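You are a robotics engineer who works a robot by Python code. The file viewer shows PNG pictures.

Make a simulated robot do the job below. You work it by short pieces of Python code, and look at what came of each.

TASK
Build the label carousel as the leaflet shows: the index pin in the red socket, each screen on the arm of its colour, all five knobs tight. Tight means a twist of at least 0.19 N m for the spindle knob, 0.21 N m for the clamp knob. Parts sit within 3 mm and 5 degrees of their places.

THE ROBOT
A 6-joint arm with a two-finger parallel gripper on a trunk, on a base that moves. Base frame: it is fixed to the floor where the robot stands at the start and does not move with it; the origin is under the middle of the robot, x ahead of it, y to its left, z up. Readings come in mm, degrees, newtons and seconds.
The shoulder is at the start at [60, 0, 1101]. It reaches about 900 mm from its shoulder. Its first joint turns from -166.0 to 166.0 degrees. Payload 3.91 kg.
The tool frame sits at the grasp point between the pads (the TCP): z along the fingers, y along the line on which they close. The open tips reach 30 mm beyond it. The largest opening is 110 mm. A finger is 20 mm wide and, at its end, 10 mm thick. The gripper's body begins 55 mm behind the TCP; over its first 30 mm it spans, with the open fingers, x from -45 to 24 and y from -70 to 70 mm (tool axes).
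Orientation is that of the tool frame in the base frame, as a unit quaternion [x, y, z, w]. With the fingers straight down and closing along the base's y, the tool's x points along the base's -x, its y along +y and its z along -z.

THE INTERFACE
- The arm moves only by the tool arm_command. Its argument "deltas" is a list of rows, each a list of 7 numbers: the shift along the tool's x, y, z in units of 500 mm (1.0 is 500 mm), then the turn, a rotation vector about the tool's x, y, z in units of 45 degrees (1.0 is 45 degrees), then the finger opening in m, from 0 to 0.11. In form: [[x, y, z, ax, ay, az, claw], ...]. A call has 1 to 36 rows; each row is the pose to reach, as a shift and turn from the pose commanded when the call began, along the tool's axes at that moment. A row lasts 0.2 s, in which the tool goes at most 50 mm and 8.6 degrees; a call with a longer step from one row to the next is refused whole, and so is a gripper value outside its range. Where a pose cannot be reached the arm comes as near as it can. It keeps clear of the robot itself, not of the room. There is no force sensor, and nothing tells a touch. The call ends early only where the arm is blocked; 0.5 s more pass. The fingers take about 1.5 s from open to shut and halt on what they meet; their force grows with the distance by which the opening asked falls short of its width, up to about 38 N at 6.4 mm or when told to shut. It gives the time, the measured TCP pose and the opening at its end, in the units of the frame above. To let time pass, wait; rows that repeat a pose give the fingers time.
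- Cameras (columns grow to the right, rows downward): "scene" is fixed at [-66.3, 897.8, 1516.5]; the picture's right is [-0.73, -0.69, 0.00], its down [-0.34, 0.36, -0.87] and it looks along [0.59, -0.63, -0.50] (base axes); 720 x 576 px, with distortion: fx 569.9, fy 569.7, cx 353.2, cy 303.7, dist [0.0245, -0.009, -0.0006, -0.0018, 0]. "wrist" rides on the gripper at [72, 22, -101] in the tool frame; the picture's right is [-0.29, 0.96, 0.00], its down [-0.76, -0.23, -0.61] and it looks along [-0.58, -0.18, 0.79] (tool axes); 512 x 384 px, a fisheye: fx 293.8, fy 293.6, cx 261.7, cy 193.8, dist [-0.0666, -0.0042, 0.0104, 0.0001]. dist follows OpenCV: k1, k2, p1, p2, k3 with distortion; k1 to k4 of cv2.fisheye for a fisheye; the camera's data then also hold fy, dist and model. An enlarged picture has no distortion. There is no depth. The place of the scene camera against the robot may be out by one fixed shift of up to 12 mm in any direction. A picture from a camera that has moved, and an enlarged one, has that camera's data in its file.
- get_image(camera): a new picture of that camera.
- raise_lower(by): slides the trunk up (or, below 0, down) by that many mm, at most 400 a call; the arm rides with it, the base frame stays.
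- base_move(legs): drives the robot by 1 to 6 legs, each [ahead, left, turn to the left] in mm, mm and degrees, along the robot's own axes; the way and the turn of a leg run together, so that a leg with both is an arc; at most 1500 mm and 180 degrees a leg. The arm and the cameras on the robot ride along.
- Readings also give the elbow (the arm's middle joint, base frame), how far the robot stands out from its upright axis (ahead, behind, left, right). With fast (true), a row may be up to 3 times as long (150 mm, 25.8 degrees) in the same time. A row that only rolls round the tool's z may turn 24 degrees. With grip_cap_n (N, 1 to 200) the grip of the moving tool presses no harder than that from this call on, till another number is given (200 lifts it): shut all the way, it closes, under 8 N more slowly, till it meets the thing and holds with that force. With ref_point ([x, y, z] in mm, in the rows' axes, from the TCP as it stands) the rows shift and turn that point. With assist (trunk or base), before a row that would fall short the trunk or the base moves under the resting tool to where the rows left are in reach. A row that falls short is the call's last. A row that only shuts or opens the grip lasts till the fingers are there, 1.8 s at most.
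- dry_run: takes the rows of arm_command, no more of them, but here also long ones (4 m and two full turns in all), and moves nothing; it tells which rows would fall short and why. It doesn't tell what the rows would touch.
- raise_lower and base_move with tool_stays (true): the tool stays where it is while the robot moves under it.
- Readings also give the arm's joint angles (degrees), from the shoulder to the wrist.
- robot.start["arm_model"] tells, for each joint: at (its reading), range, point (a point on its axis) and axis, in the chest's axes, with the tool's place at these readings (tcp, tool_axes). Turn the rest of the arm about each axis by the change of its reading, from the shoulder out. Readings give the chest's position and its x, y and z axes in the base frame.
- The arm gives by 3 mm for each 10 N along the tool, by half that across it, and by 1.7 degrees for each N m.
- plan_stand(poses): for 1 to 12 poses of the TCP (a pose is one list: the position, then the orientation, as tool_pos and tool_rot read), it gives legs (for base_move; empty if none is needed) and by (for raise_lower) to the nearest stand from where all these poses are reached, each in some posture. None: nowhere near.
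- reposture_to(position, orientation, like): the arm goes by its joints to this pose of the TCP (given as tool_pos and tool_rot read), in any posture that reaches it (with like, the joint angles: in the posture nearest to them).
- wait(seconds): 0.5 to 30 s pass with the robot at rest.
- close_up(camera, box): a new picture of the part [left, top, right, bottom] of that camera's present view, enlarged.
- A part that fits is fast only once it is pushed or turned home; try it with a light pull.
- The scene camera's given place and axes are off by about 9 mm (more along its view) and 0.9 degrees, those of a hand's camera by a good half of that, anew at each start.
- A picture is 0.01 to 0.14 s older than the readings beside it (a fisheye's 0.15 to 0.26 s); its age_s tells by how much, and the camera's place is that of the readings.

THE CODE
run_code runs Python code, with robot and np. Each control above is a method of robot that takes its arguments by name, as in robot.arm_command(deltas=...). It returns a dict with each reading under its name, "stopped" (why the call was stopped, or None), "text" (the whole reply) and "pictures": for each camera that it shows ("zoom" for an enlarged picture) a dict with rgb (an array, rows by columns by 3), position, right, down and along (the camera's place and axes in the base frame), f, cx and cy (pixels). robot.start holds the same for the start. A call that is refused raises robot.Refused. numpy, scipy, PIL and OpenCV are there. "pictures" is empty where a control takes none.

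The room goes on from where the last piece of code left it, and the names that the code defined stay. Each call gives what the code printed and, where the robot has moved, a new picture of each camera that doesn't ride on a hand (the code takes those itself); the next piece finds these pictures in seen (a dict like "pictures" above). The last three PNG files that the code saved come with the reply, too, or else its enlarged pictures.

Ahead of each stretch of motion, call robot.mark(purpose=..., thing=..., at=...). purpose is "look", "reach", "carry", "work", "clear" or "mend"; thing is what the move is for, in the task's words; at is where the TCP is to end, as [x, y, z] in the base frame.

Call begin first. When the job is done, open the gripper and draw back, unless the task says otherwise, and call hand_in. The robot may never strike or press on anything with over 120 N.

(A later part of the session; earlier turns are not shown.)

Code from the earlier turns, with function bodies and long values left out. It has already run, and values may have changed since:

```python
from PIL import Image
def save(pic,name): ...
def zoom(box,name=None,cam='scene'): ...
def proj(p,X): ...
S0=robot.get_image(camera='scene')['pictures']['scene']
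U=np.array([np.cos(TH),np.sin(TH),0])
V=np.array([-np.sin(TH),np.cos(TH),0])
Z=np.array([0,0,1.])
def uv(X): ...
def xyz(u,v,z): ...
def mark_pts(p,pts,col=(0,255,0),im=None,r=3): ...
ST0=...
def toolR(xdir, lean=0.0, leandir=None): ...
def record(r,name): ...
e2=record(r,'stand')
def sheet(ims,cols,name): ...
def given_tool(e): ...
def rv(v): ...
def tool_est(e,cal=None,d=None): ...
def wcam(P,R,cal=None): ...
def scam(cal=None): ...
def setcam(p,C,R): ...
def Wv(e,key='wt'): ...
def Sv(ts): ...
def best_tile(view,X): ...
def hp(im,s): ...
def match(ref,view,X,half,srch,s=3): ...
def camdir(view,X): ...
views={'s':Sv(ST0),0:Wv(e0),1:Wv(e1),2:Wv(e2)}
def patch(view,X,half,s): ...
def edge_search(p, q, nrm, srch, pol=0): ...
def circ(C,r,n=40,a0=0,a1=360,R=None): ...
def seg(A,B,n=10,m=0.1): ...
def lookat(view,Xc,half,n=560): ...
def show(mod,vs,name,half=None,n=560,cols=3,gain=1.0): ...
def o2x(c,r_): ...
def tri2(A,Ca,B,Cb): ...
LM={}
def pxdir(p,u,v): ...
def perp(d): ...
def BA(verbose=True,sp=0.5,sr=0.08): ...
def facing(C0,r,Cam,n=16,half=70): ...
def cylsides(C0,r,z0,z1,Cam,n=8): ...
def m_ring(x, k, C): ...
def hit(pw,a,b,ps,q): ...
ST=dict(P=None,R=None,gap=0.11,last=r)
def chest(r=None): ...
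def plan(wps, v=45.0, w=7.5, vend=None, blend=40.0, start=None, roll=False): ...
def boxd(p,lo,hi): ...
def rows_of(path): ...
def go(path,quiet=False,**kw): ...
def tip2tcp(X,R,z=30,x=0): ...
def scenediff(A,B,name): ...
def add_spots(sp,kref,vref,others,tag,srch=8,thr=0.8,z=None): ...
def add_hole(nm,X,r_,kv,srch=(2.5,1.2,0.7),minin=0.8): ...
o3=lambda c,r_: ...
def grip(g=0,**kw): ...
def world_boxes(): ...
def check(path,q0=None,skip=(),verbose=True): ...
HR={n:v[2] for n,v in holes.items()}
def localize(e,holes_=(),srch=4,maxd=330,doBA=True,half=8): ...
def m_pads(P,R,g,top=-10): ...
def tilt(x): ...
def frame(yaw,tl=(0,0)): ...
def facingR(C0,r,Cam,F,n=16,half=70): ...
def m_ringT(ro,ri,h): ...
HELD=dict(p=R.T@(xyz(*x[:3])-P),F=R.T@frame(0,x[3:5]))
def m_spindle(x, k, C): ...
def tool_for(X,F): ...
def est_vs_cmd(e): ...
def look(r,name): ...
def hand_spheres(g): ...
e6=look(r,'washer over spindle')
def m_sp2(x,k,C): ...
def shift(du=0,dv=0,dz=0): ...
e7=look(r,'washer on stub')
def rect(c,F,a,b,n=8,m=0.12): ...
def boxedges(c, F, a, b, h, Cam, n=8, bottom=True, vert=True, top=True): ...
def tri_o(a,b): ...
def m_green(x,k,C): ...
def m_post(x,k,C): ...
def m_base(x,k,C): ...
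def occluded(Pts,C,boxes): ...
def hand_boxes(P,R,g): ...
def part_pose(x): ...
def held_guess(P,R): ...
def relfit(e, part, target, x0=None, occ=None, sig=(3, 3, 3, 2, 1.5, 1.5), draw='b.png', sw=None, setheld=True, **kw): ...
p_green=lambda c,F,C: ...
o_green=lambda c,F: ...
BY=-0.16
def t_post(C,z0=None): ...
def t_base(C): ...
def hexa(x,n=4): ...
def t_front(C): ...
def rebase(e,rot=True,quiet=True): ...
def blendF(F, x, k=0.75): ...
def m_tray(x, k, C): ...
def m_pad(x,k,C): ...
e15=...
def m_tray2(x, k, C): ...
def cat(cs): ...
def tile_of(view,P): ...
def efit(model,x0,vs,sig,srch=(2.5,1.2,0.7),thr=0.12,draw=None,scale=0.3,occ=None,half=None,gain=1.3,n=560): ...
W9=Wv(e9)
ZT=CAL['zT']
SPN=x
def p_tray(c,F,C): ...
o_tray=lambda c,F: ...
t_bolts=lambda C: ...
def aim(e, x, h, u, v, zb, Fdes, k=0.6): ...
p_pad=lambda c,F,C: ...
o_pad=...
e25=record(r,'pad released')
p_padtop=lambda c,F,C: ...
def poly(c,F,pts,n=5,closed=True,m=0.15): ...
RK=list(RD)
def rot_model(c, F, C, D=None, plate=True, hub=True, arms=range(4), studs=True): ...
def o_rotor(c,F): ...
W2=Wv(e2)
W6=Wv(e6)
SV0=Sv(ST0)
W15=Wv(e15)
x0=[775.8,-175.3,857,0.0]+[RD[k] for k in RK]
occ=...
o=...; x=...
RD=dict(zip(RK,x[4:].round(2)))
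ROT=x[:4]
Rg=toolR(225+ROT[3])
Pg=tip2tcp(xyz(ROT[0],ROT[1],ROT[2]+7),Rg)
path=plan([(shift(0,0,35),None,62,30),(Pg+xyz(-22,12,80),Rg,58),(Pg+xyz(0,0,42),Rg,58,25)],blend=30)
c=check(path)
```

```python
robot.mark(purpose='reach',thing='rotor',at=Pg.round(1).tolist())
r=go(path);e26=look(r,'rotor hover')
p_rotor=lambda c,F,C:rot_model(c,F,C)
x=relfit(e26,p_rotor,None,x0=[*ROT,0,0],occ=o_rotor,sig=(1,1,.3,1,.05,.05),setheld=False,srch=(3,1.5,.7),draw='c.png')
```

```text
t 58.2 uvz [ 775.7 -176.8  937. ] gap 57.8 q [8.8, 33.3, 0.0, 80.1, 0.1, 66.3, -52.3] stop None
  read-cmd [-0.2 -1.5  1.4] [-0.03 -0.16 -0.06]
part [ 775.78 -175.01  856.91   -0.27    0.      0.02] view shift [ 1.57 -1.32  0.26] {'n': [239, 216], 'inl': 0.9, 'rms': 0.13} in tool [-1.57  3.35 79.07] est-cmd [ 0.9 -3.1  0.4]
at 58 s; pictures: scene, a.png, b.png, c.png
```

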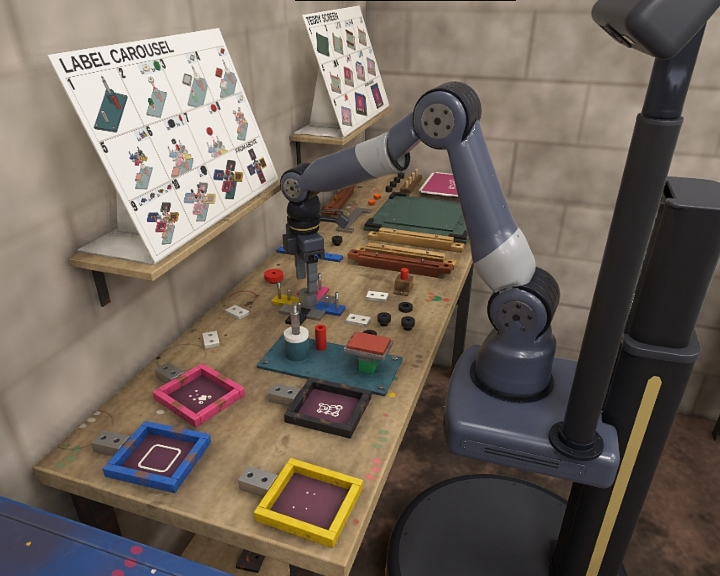

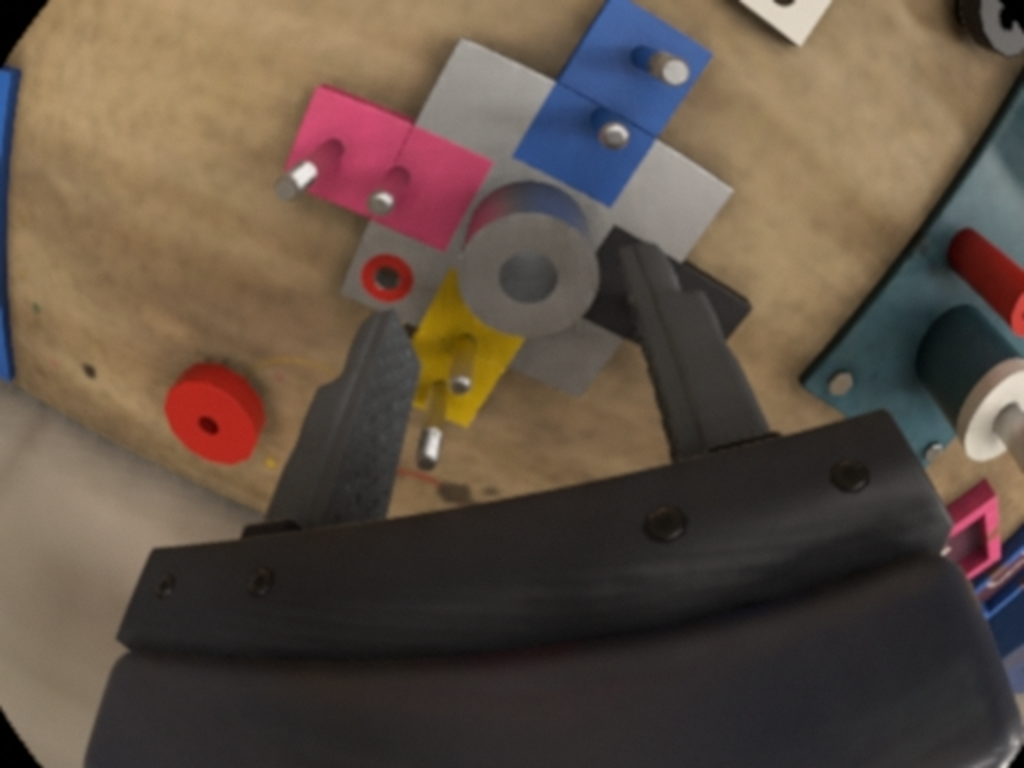

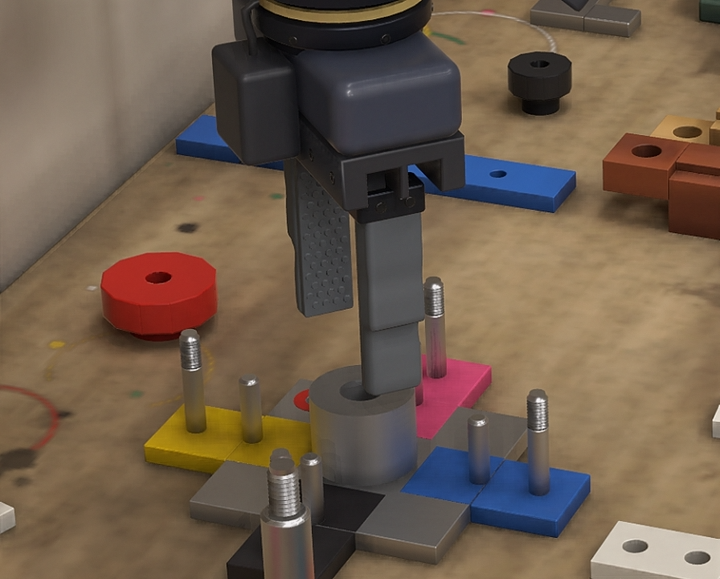

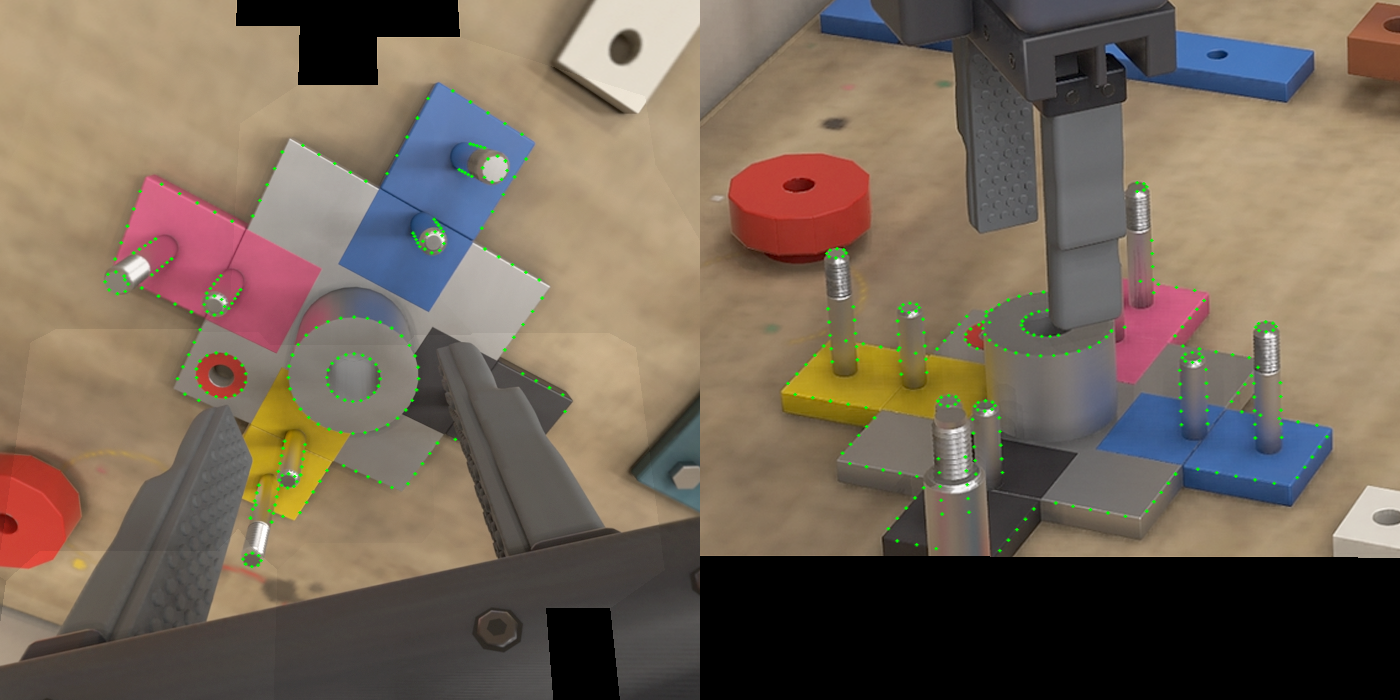

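```python
ROT=x[:4];rebase(e26)
def grasp_tcp(X,R,xo=0): return np.array(X,float)-R@np.array([xo-0.3,-0.55,30])
Rg=toolR(225+ROT[3]);Pg=grasp_tcp(xyz(ROT[0],ROT[1],ROT[2]+7),Rg)
r=go(plan([(Pg+25*Z,Rg,54,15),(Pg,Rg,50,15)],blend=5)+[(Pg,Rg,0)])
e27=record(r,'rotor held');x=relfit(e27,p_rotor,None,x0=[*ROT,0,0],occ=o_rotor,sig=(1,1,.3,1,.3,.3),srch=(2,1,.6))
SOCK=uv(LM['socket']['X']);print('socket',SOCK,'angle',np.degrees(np.arctan2(SOCK[1]-SPN[1],SOCK[0]-SPN[0])),np.hypot(SOCK[1]-SPN[1],SOCK[0]-SPN[0]),36.31*2**.5)
RY=-90+BY
Ph,Rh=tool_for(xyz(SPN[0],SPN[1],972+8+6),frame(RY))
Pm,Rm=tool_for(xyz(722,-140,995),frame(-20))
path=plan([(shift(-8,0,45),None,None,25),(Pm,Rm,None,35),(Ph+10*Z,Rh,None,30),(Ph,Rh,None,8)],blend=25);c=check(path)
print([uv(p[0]+p[1]@HELD['p']-8*Z).tolist() for p in path])
```

```text
t 61.0 uvz [ 774.3 -172.7  891.8] gap 38.5 q [8.4, 36.6, 0.0, 83.2, 0.0, 60.2, -51.8] stop None
  read-cmd [-0.9  2.1 -2.1] [-0.03 -0.16 -0.01]
part [ 774.95 -174.04  856.93   -0.22    0.05    0.02] view shift [ 0.88 -0.11  0.79] {'n': [193, 204], 'inl': 0.9, 'rms': 0.13} in tool [-0.28 -0.47 36.94] est-cmd [-0.8  0.9 -0. ]
socket [680.1 -20.6 905.4] angle -135.2254144243017 51.12959495822895 51.35009444976709
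17 rows; bad 0 q end [-17.  22.  80.  -0.  78.  63.] j5 min 60.0 j6 -52.0 63.0 dq [ 2.  4.  1.  0.  4. 10.] {'shelf': (17.6, 'wrist', 0), 'leaflet': (25.8, 'wrist', 0), 'spindle': (20.7, 'finger', 16)}
[[774.3, -175.0, 857.1], [770.2, -174.9, 879.6], [761.4, -170.0, 906.3], [747.2, -159.2, 935.8], [732.6, -148.1, 965.5], [722.8, -135.1, 985.0], [721.3, -119.0, 987.1], [720.7, -102.5, 987.2], [720.1, -85.9, 987.3], [719.5, -69.4, 987.5], [718.9, -52.8, 987.6], [718.3, -36.3, 987.7], [717.7, -19.7, 987.8], [717.1, -3.1, 987.9], [716.5, 11.7, 987.2], [716.4, 15.4, 981.2], [716.4, 15.4, 978.0]]
at 61 s; pictures: scene, b.png
```

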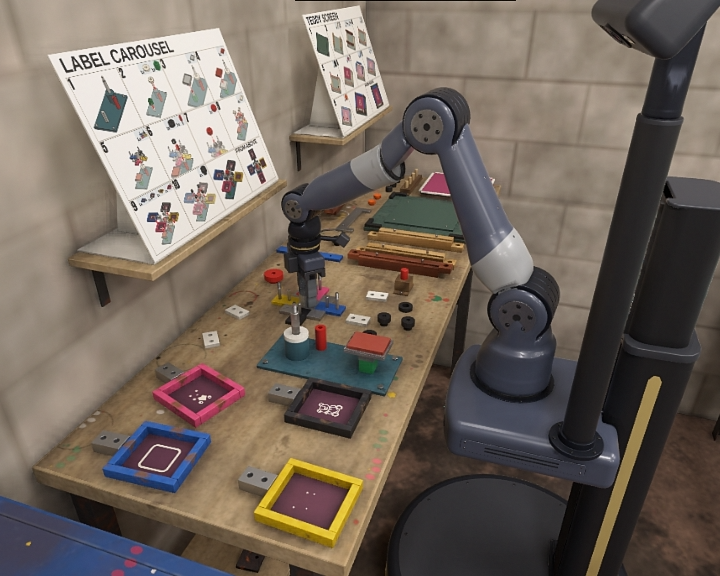

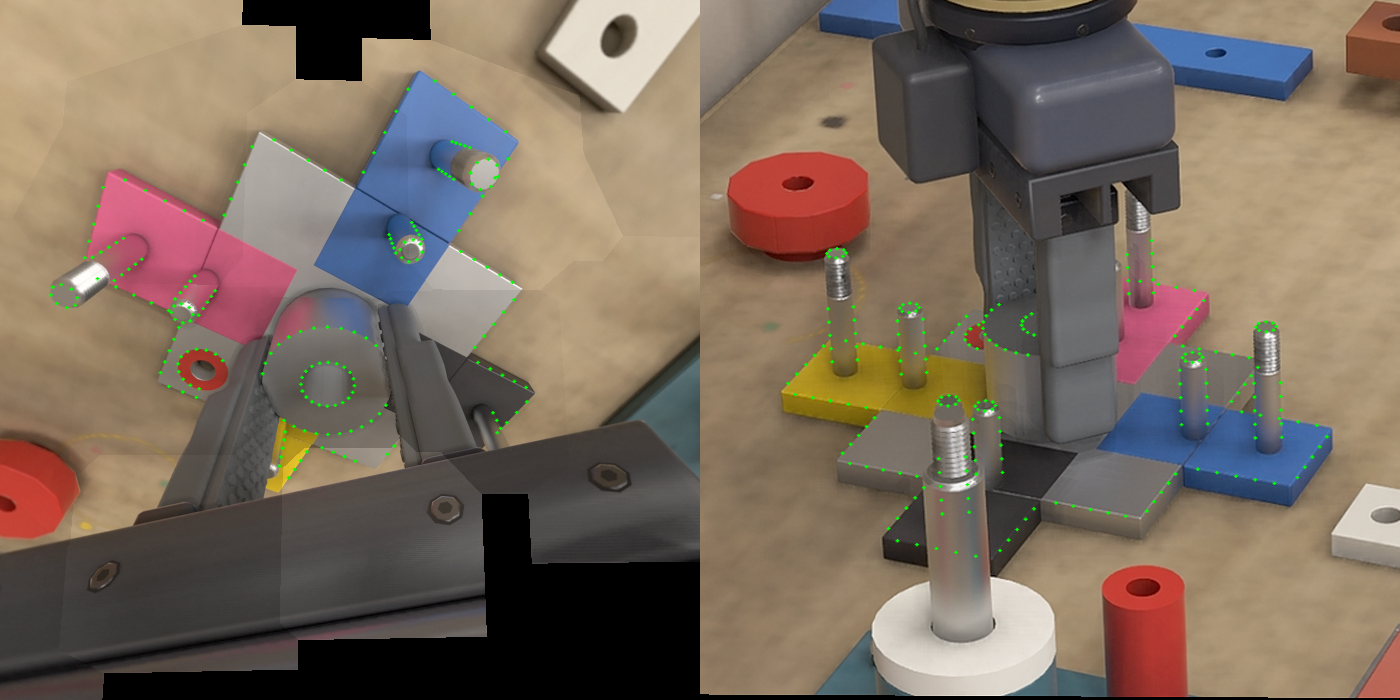

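```python
path=[(P+2*Z*min(1,i/3),R,g) for i,(P,R,g) in enumerate(path)]
robot.mark(purpose='carry',thing='rotor',at=(Ph-71*Z).round(1).tolist())
r=go(path);e28=look(r,'rotor over spindle');est_vs_cmd(e28)
def scene_at(X,s=120):
    q=proj(Sv(S0)[0],X)[0];x=int(np.clip(q[0]-s/2,0,720-s));y=int(np.clip(q[1]-s*.4,0,576-s*.8));return zoom([x,y,x+s,int(y+s*.8)])
e28['sp']=scene_at(xyz(716,15,985));save(e28['sp'],'b.png')
```

```text
t 64.8 uvz [ 715.1   16.6 1024.8] gap 38.5 q [-16.6, 21.8, 0.0, 80.3, 0.0, 78.0, 63.1] stop None
  read-cmd [-1.4  0.6 -0.1] [-0.14  0.21 -0.06]
est-cmd [-0.3  1.5 -0.1] [-0.06  0.18  0.01]
at 65 s; pictures: scene, a.png, b.png
```

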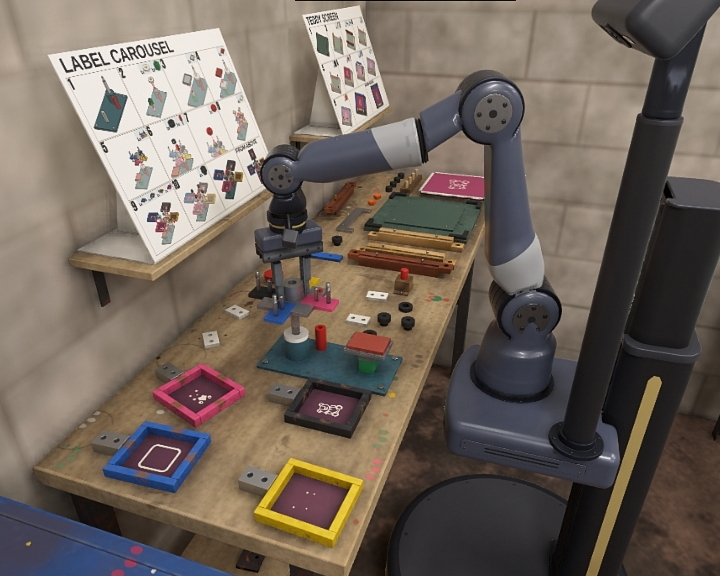

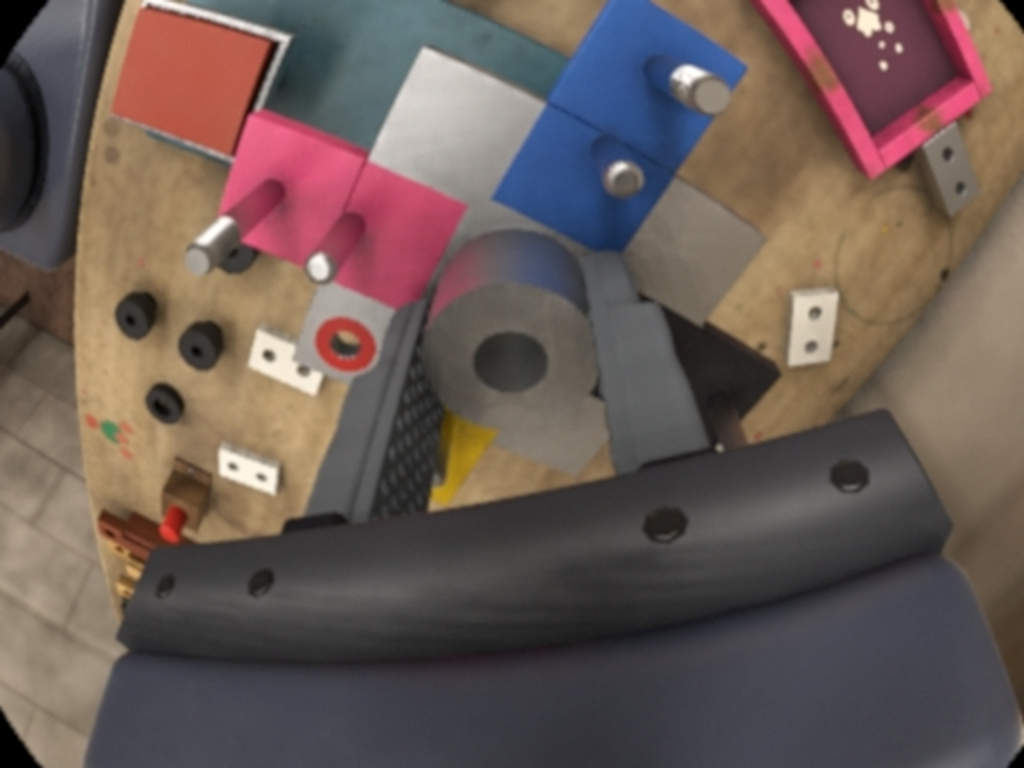

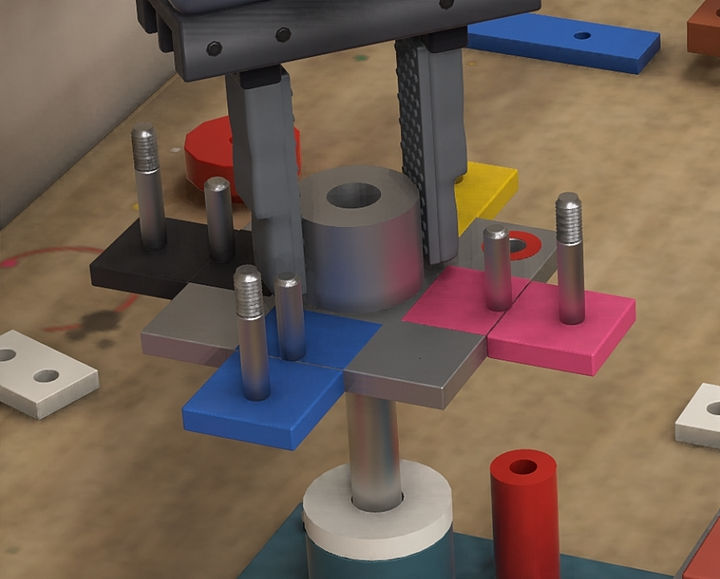

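```python
SD=dict(a=24.,b=15.,h=8.,s=12.,r=4.5)
def p_spacer(c,F,C,D=None,bottom=True):
    D=D or SD;return boxedges(c,F,D['a'],D['b'],D['h'],C,6,vert=False,bottom=bottom)+[circ(c+F[:,0]*s*D['s'],D['r'],16,R=F) for s in(-1,1)]
SPC={}
S0c=Sv(S0)[0];W7=Wv(e7)
def so(c,r_,z):
    d=camdir(views['s'],o2x(c,r_));Cs,Rs=scam();d=Rs@d;return Cs+d*(z-Cs[2])/d[2]
for nm,a,b,vs_ in(('sp1',(931,545),(936,584),[W2,SV0,W15]),('sp2',(745,536),(745,574),[W2,SV0,W6]),('sp3',(653,105),(640,142),[SV0,W6,W7]),('sp4',(473,121),(443,146),[SV0,W7,Wv(e28)])):
    A,B=so(*a,857.2),so(*b,857.2);g=uv((A+B)/2);yw=np.degrees(np.arctan2((A-B)@V,(A-B)@U))
    vs_=vs_[:2] if nm=='sp4' else vs_
    x,o=efit(lambda x,k,C:p_spacer(xyz(*x[:3]),frame(x[3]),C,dict(zip(SD,x[4:]))),[*g,yw,*SD.values()],vs_,[3,3,.5,3,1,1,.3,.3,.3],srch=(2,1,.6));print(nm,x.round(2),o);SPC[nm]=x[:4]
def relfit(e,part,target,x0=None,occ=None,sig=(3,3,3,2,1.5,1.5),draw='b.png',sw=None,setheld=True,socc=(),vs_=1.2,**kw):
    P,R=tool_est(e);x0=held_guess(P,R) if x0 is None else np.array(x0,float);vs=[Wv(e),sw or Sv(e.get('sp',e['sh']))]
    def m(x,k,C):
        c,F=part_pose(x)
        if k: return part(c,F,C)
        d=xyz(*x[6:9]);Q=rv(x[9:12]);Cn=P+d+Q@(C-P)
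        return [((a-P-d)@Q+P,t) for a,t in part(c,F,Cn)+(target(Cn) if target else [])]
    ob=hand_boxes(P,R,e['gap'])+(occ(*part_pose(x0)) if occ else [])+list(socc)
    x,o=efit(m,np.r_[x0,np.zeros(6)],vs,[*sig,vs_,vs_,vs_,.08,.08,.08],occ=ob,draw=draw,n=700,**kw)
    e['d']=e.get('d',np.zeros(6))+np.r_[xyz(*x[6:9]),x[9:]];P,R=tool_est(e);c,F=part_pose(x)
    print('part',x[:6].round(2),'view shift',x[6:].round(2),o,'in tool',(R.T@(c-P)).round(2),'est-cmd',uv(P-ST['P']))
    if setheld: HELD.update(p=R.T@(c-P),F=R.T@F)
    return x[:6]
def t_sp(C,names): return sum([p_spacer(xyz(*SPC[n][:3]),frame(SPC[n][3]),C,bottom=False) for n in names],[])
def t_holes(names): return [circ(LM[n]['X'],HR[n] if n[0]!='k' else 4.25,12) for n in names]
def o_rotor2(c,F): return o_rotor(c,F)+[(c-4*F[:,2],F,h) for h in((49.5,49.5,3.6),(84.7,17.5,3.6),(17.5,84.7,3.6))]
t_tray=lambda C:rect(xyz(567.2,16.1,913.7),frame(-0.25),38.9,28.85,8)
x=relfit(e28,p_rotor,lambda C:t_sp(C,['sp1','sp2','sp4'])+t_holes(['k1','k2','tpa','tpb'])+t_tray(C),occ=o_rotor2,sig=(3,3,3,2,2,2));c,F=part_pose(x);print('bottom',uv(c-8*F[:,2]),'spindle',SPN[:2].round(2))
```

```text
sp1 [ 637.82 -264.31  856.9     5.87   24.02   14.9     7.46   12.03    4.5 ] {'n': [61, 68, 65], 'inl': 0.95, 'rms': 0.14}
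sp2 [ 645.55 -149.75  856.81   -0.15   24.     14.99    7.22   12.02    4.43] {'n': [61, 68, 62], 'inl': 0.94, 'rms': 0.13}
sp3 [912.88 -93.35 856.94 -19.65  24.23  14.98   7.31  12.04   4.45] {'n': [68, 57, 22], 'inl': 0.77, 'rms': 0.15}
sp4 [909.18  22.54 857.29 -51.86  23.95  14.92   7.42  12.     4.56] {'n': [68, 56], 'inl': 0.91, 'rms': 0.15}
part [716.14  18.27 989.52 -90.15  -0.08   0.18] view shift [ 0.14  1.42  1.52 -0.12 -0.03 -0.03] {'n': [391, 221], 'inl': 0.87, 'rms': 0.13} in tool [-0.3  -0.48 36.84] est-cmd [-0.1  2.9  1.4]
bottom [716.1  18.3 981.5] spindle [716.4   15.41]
at 65 s; pictures: b.png
```

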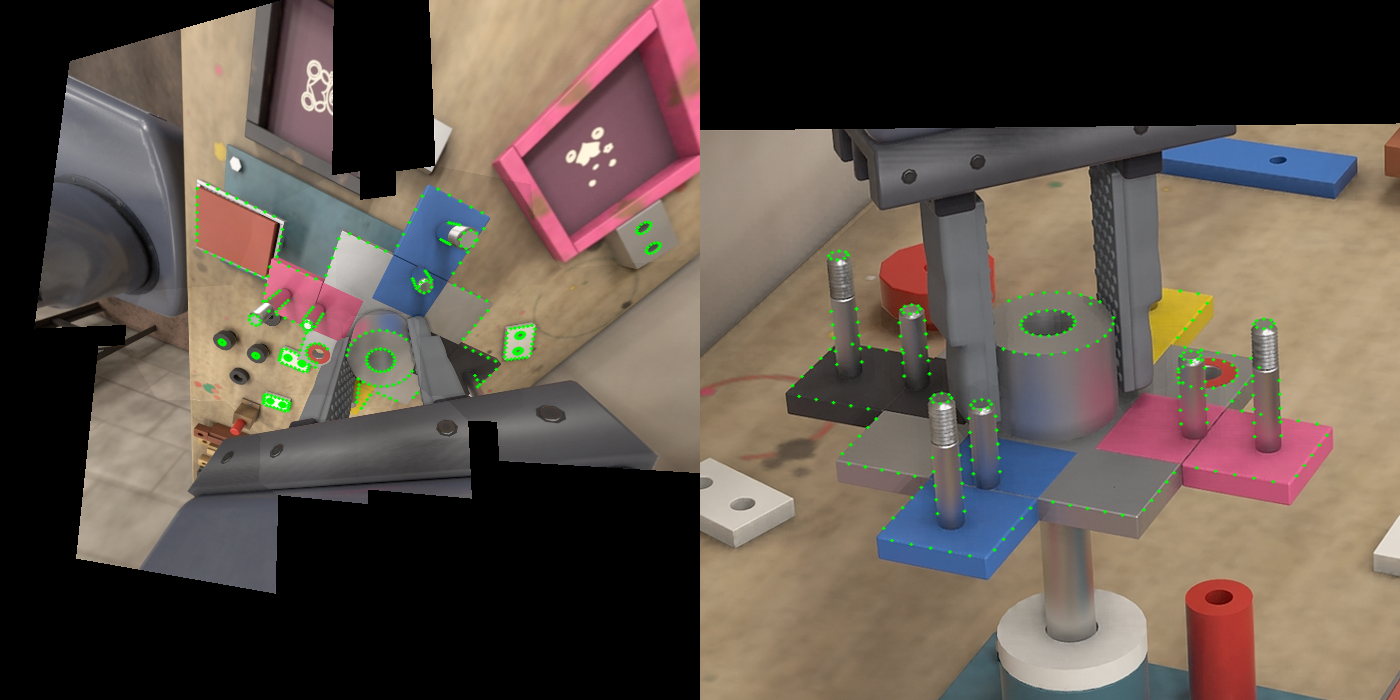

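```python
P1,R1=aim(e28,x,8,SPN[0],SPN[1],975,frame(RY),0.8)
r=go(plan([(P1,R1,None,5),(P1-17*Z,R1,None,8),(P1-23*Z,R1,None,3)],blend=2));e29=record(r,'rotor on shoulder');e29['sp']=scene_at(xyz(716,15,960))
T_ROT=lambda C:t_sp(C,['sp1','sp2','sp4'])+t_holes(['k1','k2','tpa','tpb'])+t_tray(C)
x=relfit(e29,p_rotor,T_ROT,occ=o_rotor2,sig=(3,3,3,2,2,2),half=110);c,F=part_pose(x);print('bottom',uv(c-8*F[:,2]),'spindle',SPN[:2].round(2))
```

```text
t 66.8 uvz [715.7  13.7 994. ] gap 38.5 q [-16.3, 23.3, 0.0, 83.8, 0.0, 73.1, 62.8] stop None
  read-cmd [-1.  -2.3 -2.8] [-0.1   0.05 -0.02]
part [716.36  16.23 959.03 -90.07  -0.05   0.18] view shift [-0.03  2.25  0.81 -0.08  0.   -0.  ] {'n': [392, 223], 'inl': 0.87, 'rms': 0.13} in tool [-0.31 -0.48 36.86] est-cmd [ 0.   0.9 -0.9]
bottom [716.3  16.2 951. ] spindle [716.4   15.41]
at 67 s; pictures: scene, b.png
```

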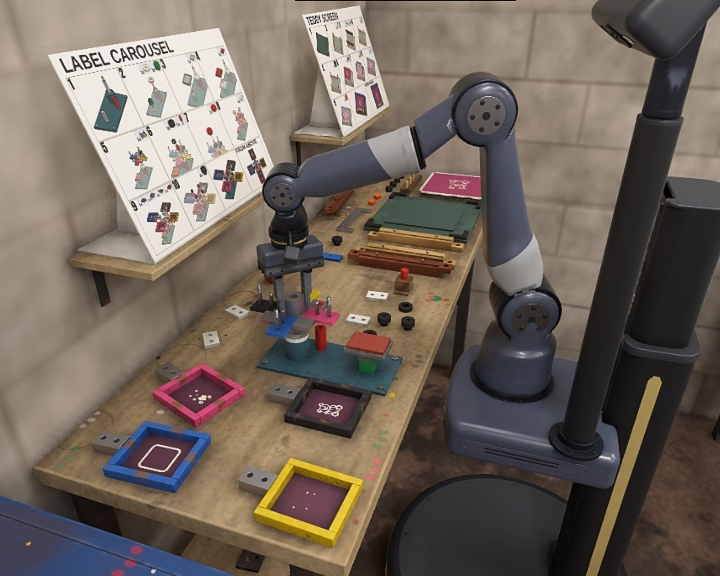

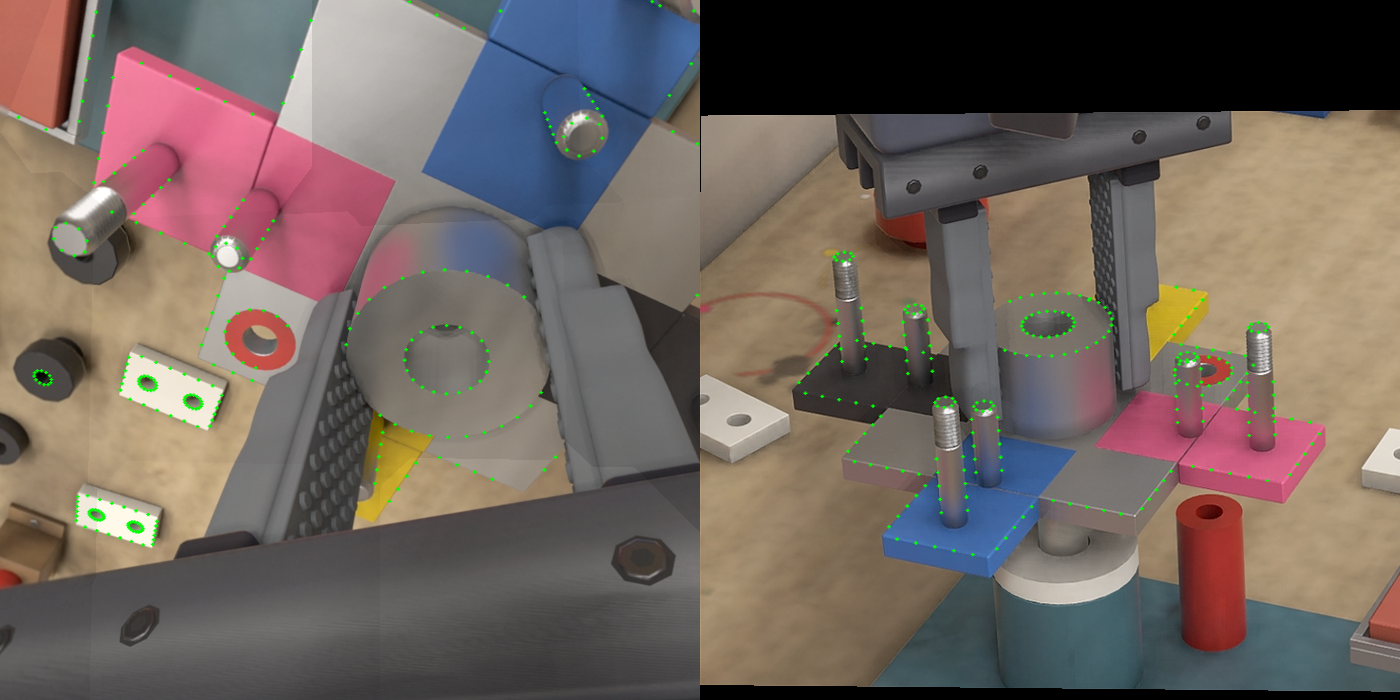

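```python
r=go(plan([(shift(0,-0.6,-5),None,None,6),(shift(0,-0.6,-39),None,None,14),(shift(0,-0.6,-44.8),None,None,4)],blend=3));e30=record(r,'rotor down');e30['sp']=scene_at(xyz(716,15,925))
x=relfit(e30,p_rotor,T_ROT,occ=o_rotor2,sig=(3,3,3,2,2,2),half=110);c,F=part_pose(x);print('bottom',uv(c-8*F[:,2]),'spindle',SPN[:2].round(2),'ring',uv(c+F@[36.31,-36.31,0]),'socket',SOCK)
p=lookat(Wv(e30),c+F@[36.31,-36.31,0],14,700);im=mark_pts(p,circ(xyz(*SOCK),4.4)[0],r=1);Image.fromarray(im).save('c.png')
```

```text
t 68.2 uvz [716.2  13.7 950.6] gap 38.5 q [-16.1, 26.2, 0.0, 87.9, 0.2, 65.8, 62.5] stop None
  read-cmd [-0.4 -1.7 -1.4] [ 0.23 -0.02  0.11]
part [716.67  15.45 915.25 -90.08   0.12   0.05] view shift [ 0.84  2.14  1.33 -0.16 -0.06  0.07] {'n': [314, 214], 'inl': 0.84, 'rms': 0.14} in tool [-0.32 -0.52 37.18] est-cmd [0.2 0.6 0.4]
bottom [716.7  15.5 907.3] spindle [716.4   15.41] ring [680.3 -20.8 915.2] socket [680.1 -20.6 905.4]
at 68 s; pictures: scene, b.png, c.png
```

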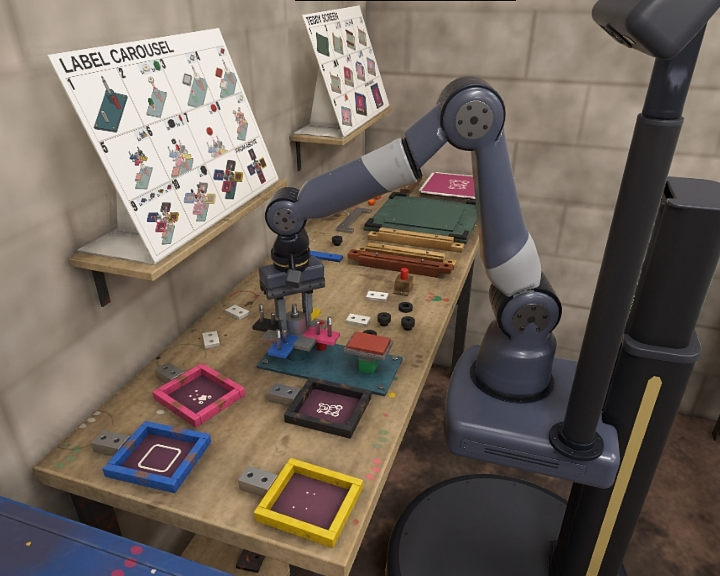

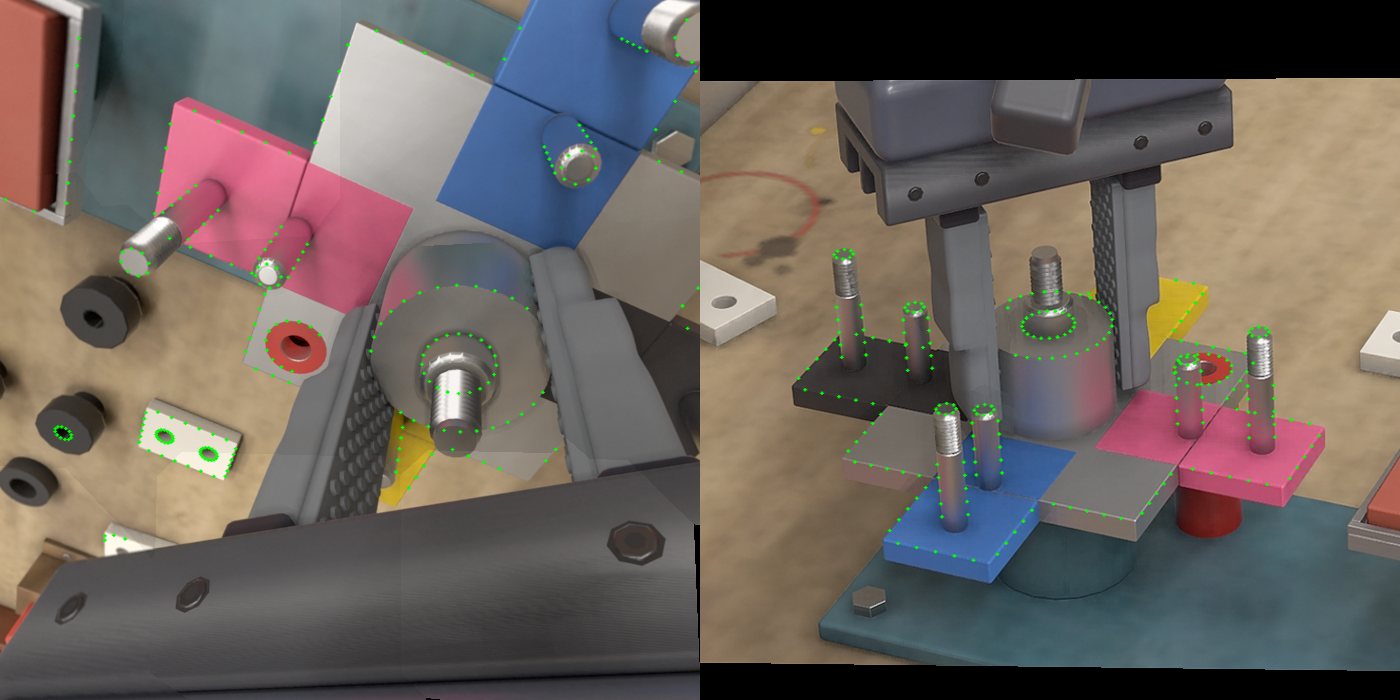

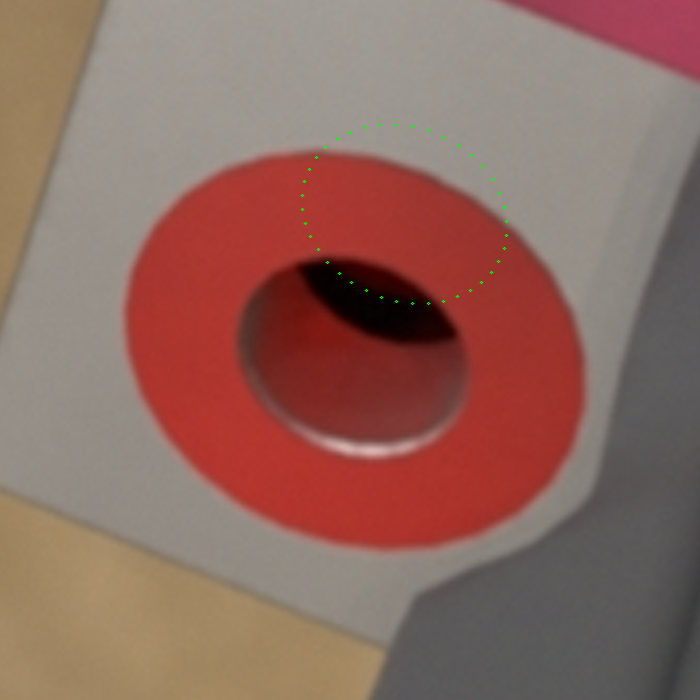

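```python
ROTP=x.copy()
g=uv(tri_o((858,704),(893,688)));print(g)
x,o=efit(m_ring,[*g,16,8.4,10],[W2,SV0,W9],[3,3,2,1,.5,1],srch=(2,1,.6),thr=0.06,draw='c.png',gain=1.8);print('collar',x.round(2),o);COL=x
g=uv(tri_o((1025,646),(1174,604)));print(g)
def m_pin(x,k,C): # u,v,ztop,r,h
    c=xyz(*x[:3]);return [circ(c,x[3]-1.0,20)]*(k==0)+cylsides(c,x[3],x[2]-x[4]+2,x[2]-3,C)+[facing(c-x[4]*Z,x[3],C,10)]
x,o=efit(m_pin,[*g,9,26],[W2,SV0,Wv(e28)],[3,3,2,1,2],srch=(2.5,1.2,.6),draw='b.png');print('pin',x.round(2),o);PIN=x
```

```text
[ 561.5 -235.1  859.1]
collar [ 561.16 -235.45  859.18   15.95    8.37    9.85] {'n': [70, 78, 77], 'inl': 0.94, 'rms': 0.09}
[ 589.1 -323.4  901.9]
pin [ 590.21 -325.91  900.55    9.03   28.1 ] {'n': [29, 8, 13], 'inl': 0.51, 'rms': 0.15}
at 68 s; pictures: c.png, b.png
```

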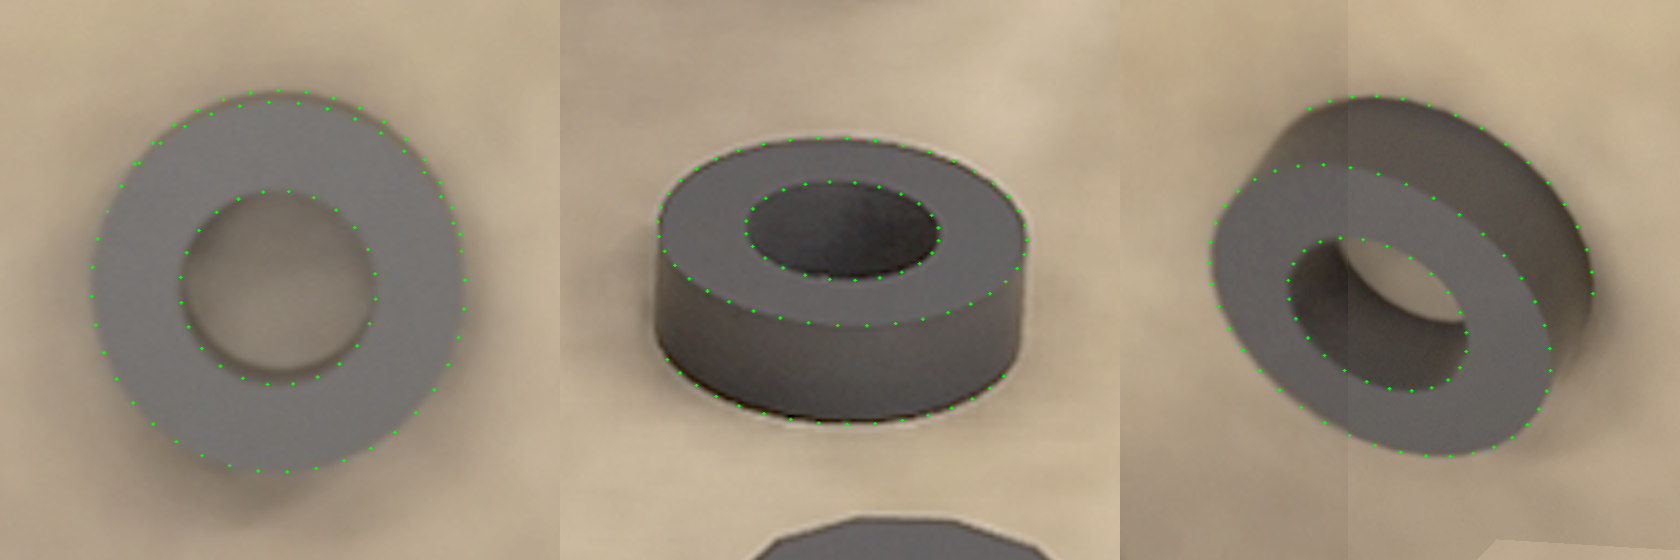

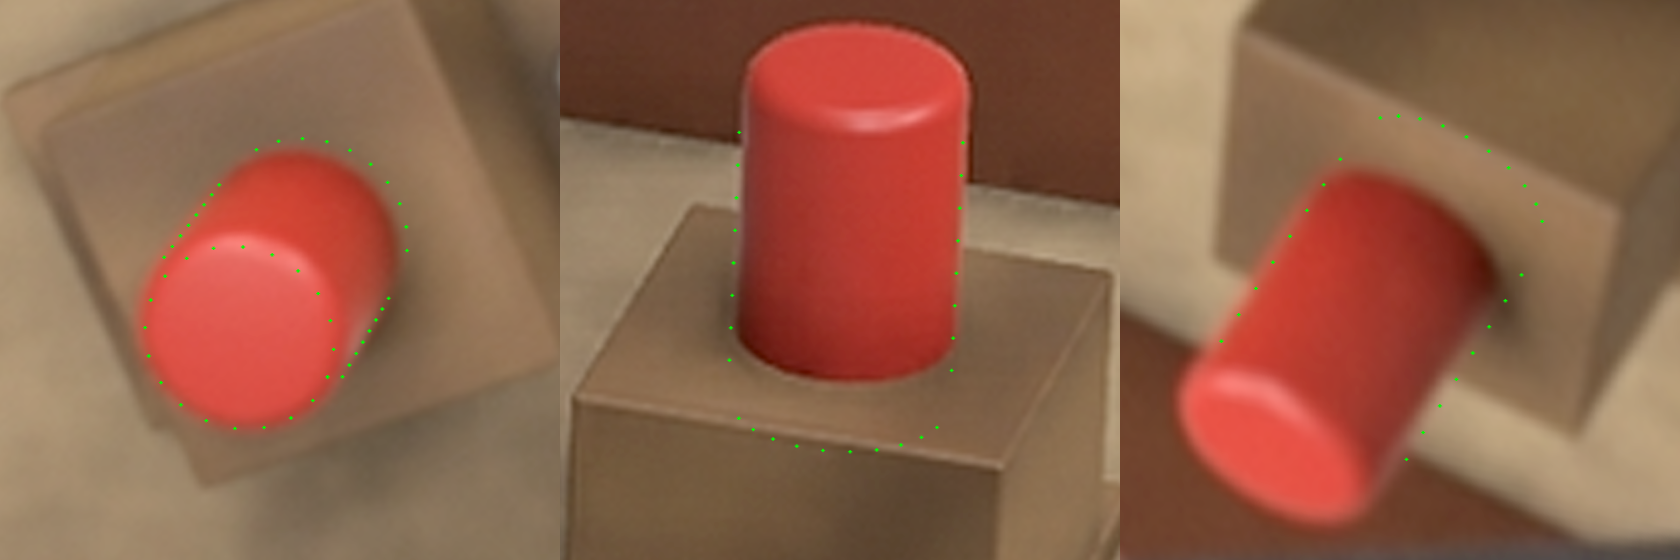

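```python
robot.mark(purpose='clear',thing='rotor',at=shift(0,0,65).round(1).tolist())
r=go([(ST['P'],ST['R'],52)],quiet=True)
Rg=toolR(165);Pg=grasp_tcp(xyz(COL[0],COL[1],ZT+2.8),Rg)
path=plan([(shift(0,0,75),None,52,25),(Pg+xyz(25,40,115),Rg,48),(Pg+25*Z,Rg,48,28)],blend=22);c=check(path)
print([uv(p[0]-30*Z).tolist() for p in path])
if c['bad']==0 and c['min']>10:
    robot.mark(purpose='reach',thing='black collar',at=Pg.round(1).tolist())
    r=go(path);e31=look(r,'collar hover')
    def p_ring(ro,ri,h): return lambda c,F,C:[circ(c,ro,36,R=F),circ(c,ri,24,R=F),facingR(c-h*F[:,2],ro,C,F,12,60)]
    p_col=p_ring(15.95,8.37,9.9)
    x=relfit(e31,p_col,lambda C:t_holes(['k1','k2'])+t_sp(C,['sp1']),x0=[*COL[:3],0,0,0],sig=(1,1,.2,.01,.05,.05),setheld=False,srch=(3,1.5,.7),thr=0.07,draw='c.png')
    e31['rot']=scene_at(xyz(716,15,925))
    xr,o=efit(lambda x,k,C:rot_model(*part_pose(x),C),ROTP,[Sv(e31['rot'])],[.3,.3,.3,2,.3,.3],occ=o_rotor2(*part_pose(ROTP)),srch=(1.5,.7));print('rotor',xr.round(2),o)
```

```text
14 rows; bad 0 q end [ 26.  10. 118.   0.  52. -10.] j5 min 52.0 j6 -10.0 63.0 dq [ 7.  4.  6.  0.  5. 13.] {'spindle': (13.7, 'finger', 0), 'shelf': (34.7, 'body', 2), 'leaflet': (43.3, 'body', 2)}
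[[716.6, 15.4, 930.0], [716.6, 15.4, 952.1], [716.6, 15.4, 976.5], [711.6, 7.3, 994.5], [689.9, -27.6, 990.9], [666.9, -64.6, 985.6], [643.9, -101.7, 980.4], [620.9, -138.7, 975.1], [597.9, -175.8, 969.8], [582.7, -200.1, 955.4], [576.0, -210.8, 931.1], [569.3, -221.6, 906.9], [563.2, -231.3, 885.0], [561.0, -234.8, 877.1]]
t 72.8 uvz [ 561.8 -235.3  904.2] gap 48.3 q [26.6, 10.9, 0.0, 118.2, 0.2, 50.8, -10.2] stop None
  read-cmd [ 0.8 -0.5 -2.9] [ 0.12 -0.11 -0.19]
part [ 561.21 -235.58  859.14    0.     -0.     -0.  ] view shift [-1.57  0.22  1.96 -0.04 -0.05  0.04] {'n': [119, 49], 'inl': 0.97, 'rms': 0.09} in tool [-0.02  0.26 45.85] est-cmd [ 0.1 -1.  -2.1]
rotor [716.59  15.53 915.26 -90.16  -0.02   0.06] {'n': [266], 'inl': 0.87, 'rms': 0.13}
at 73 s; pictures: scene, a.png, b.png, c.png
```

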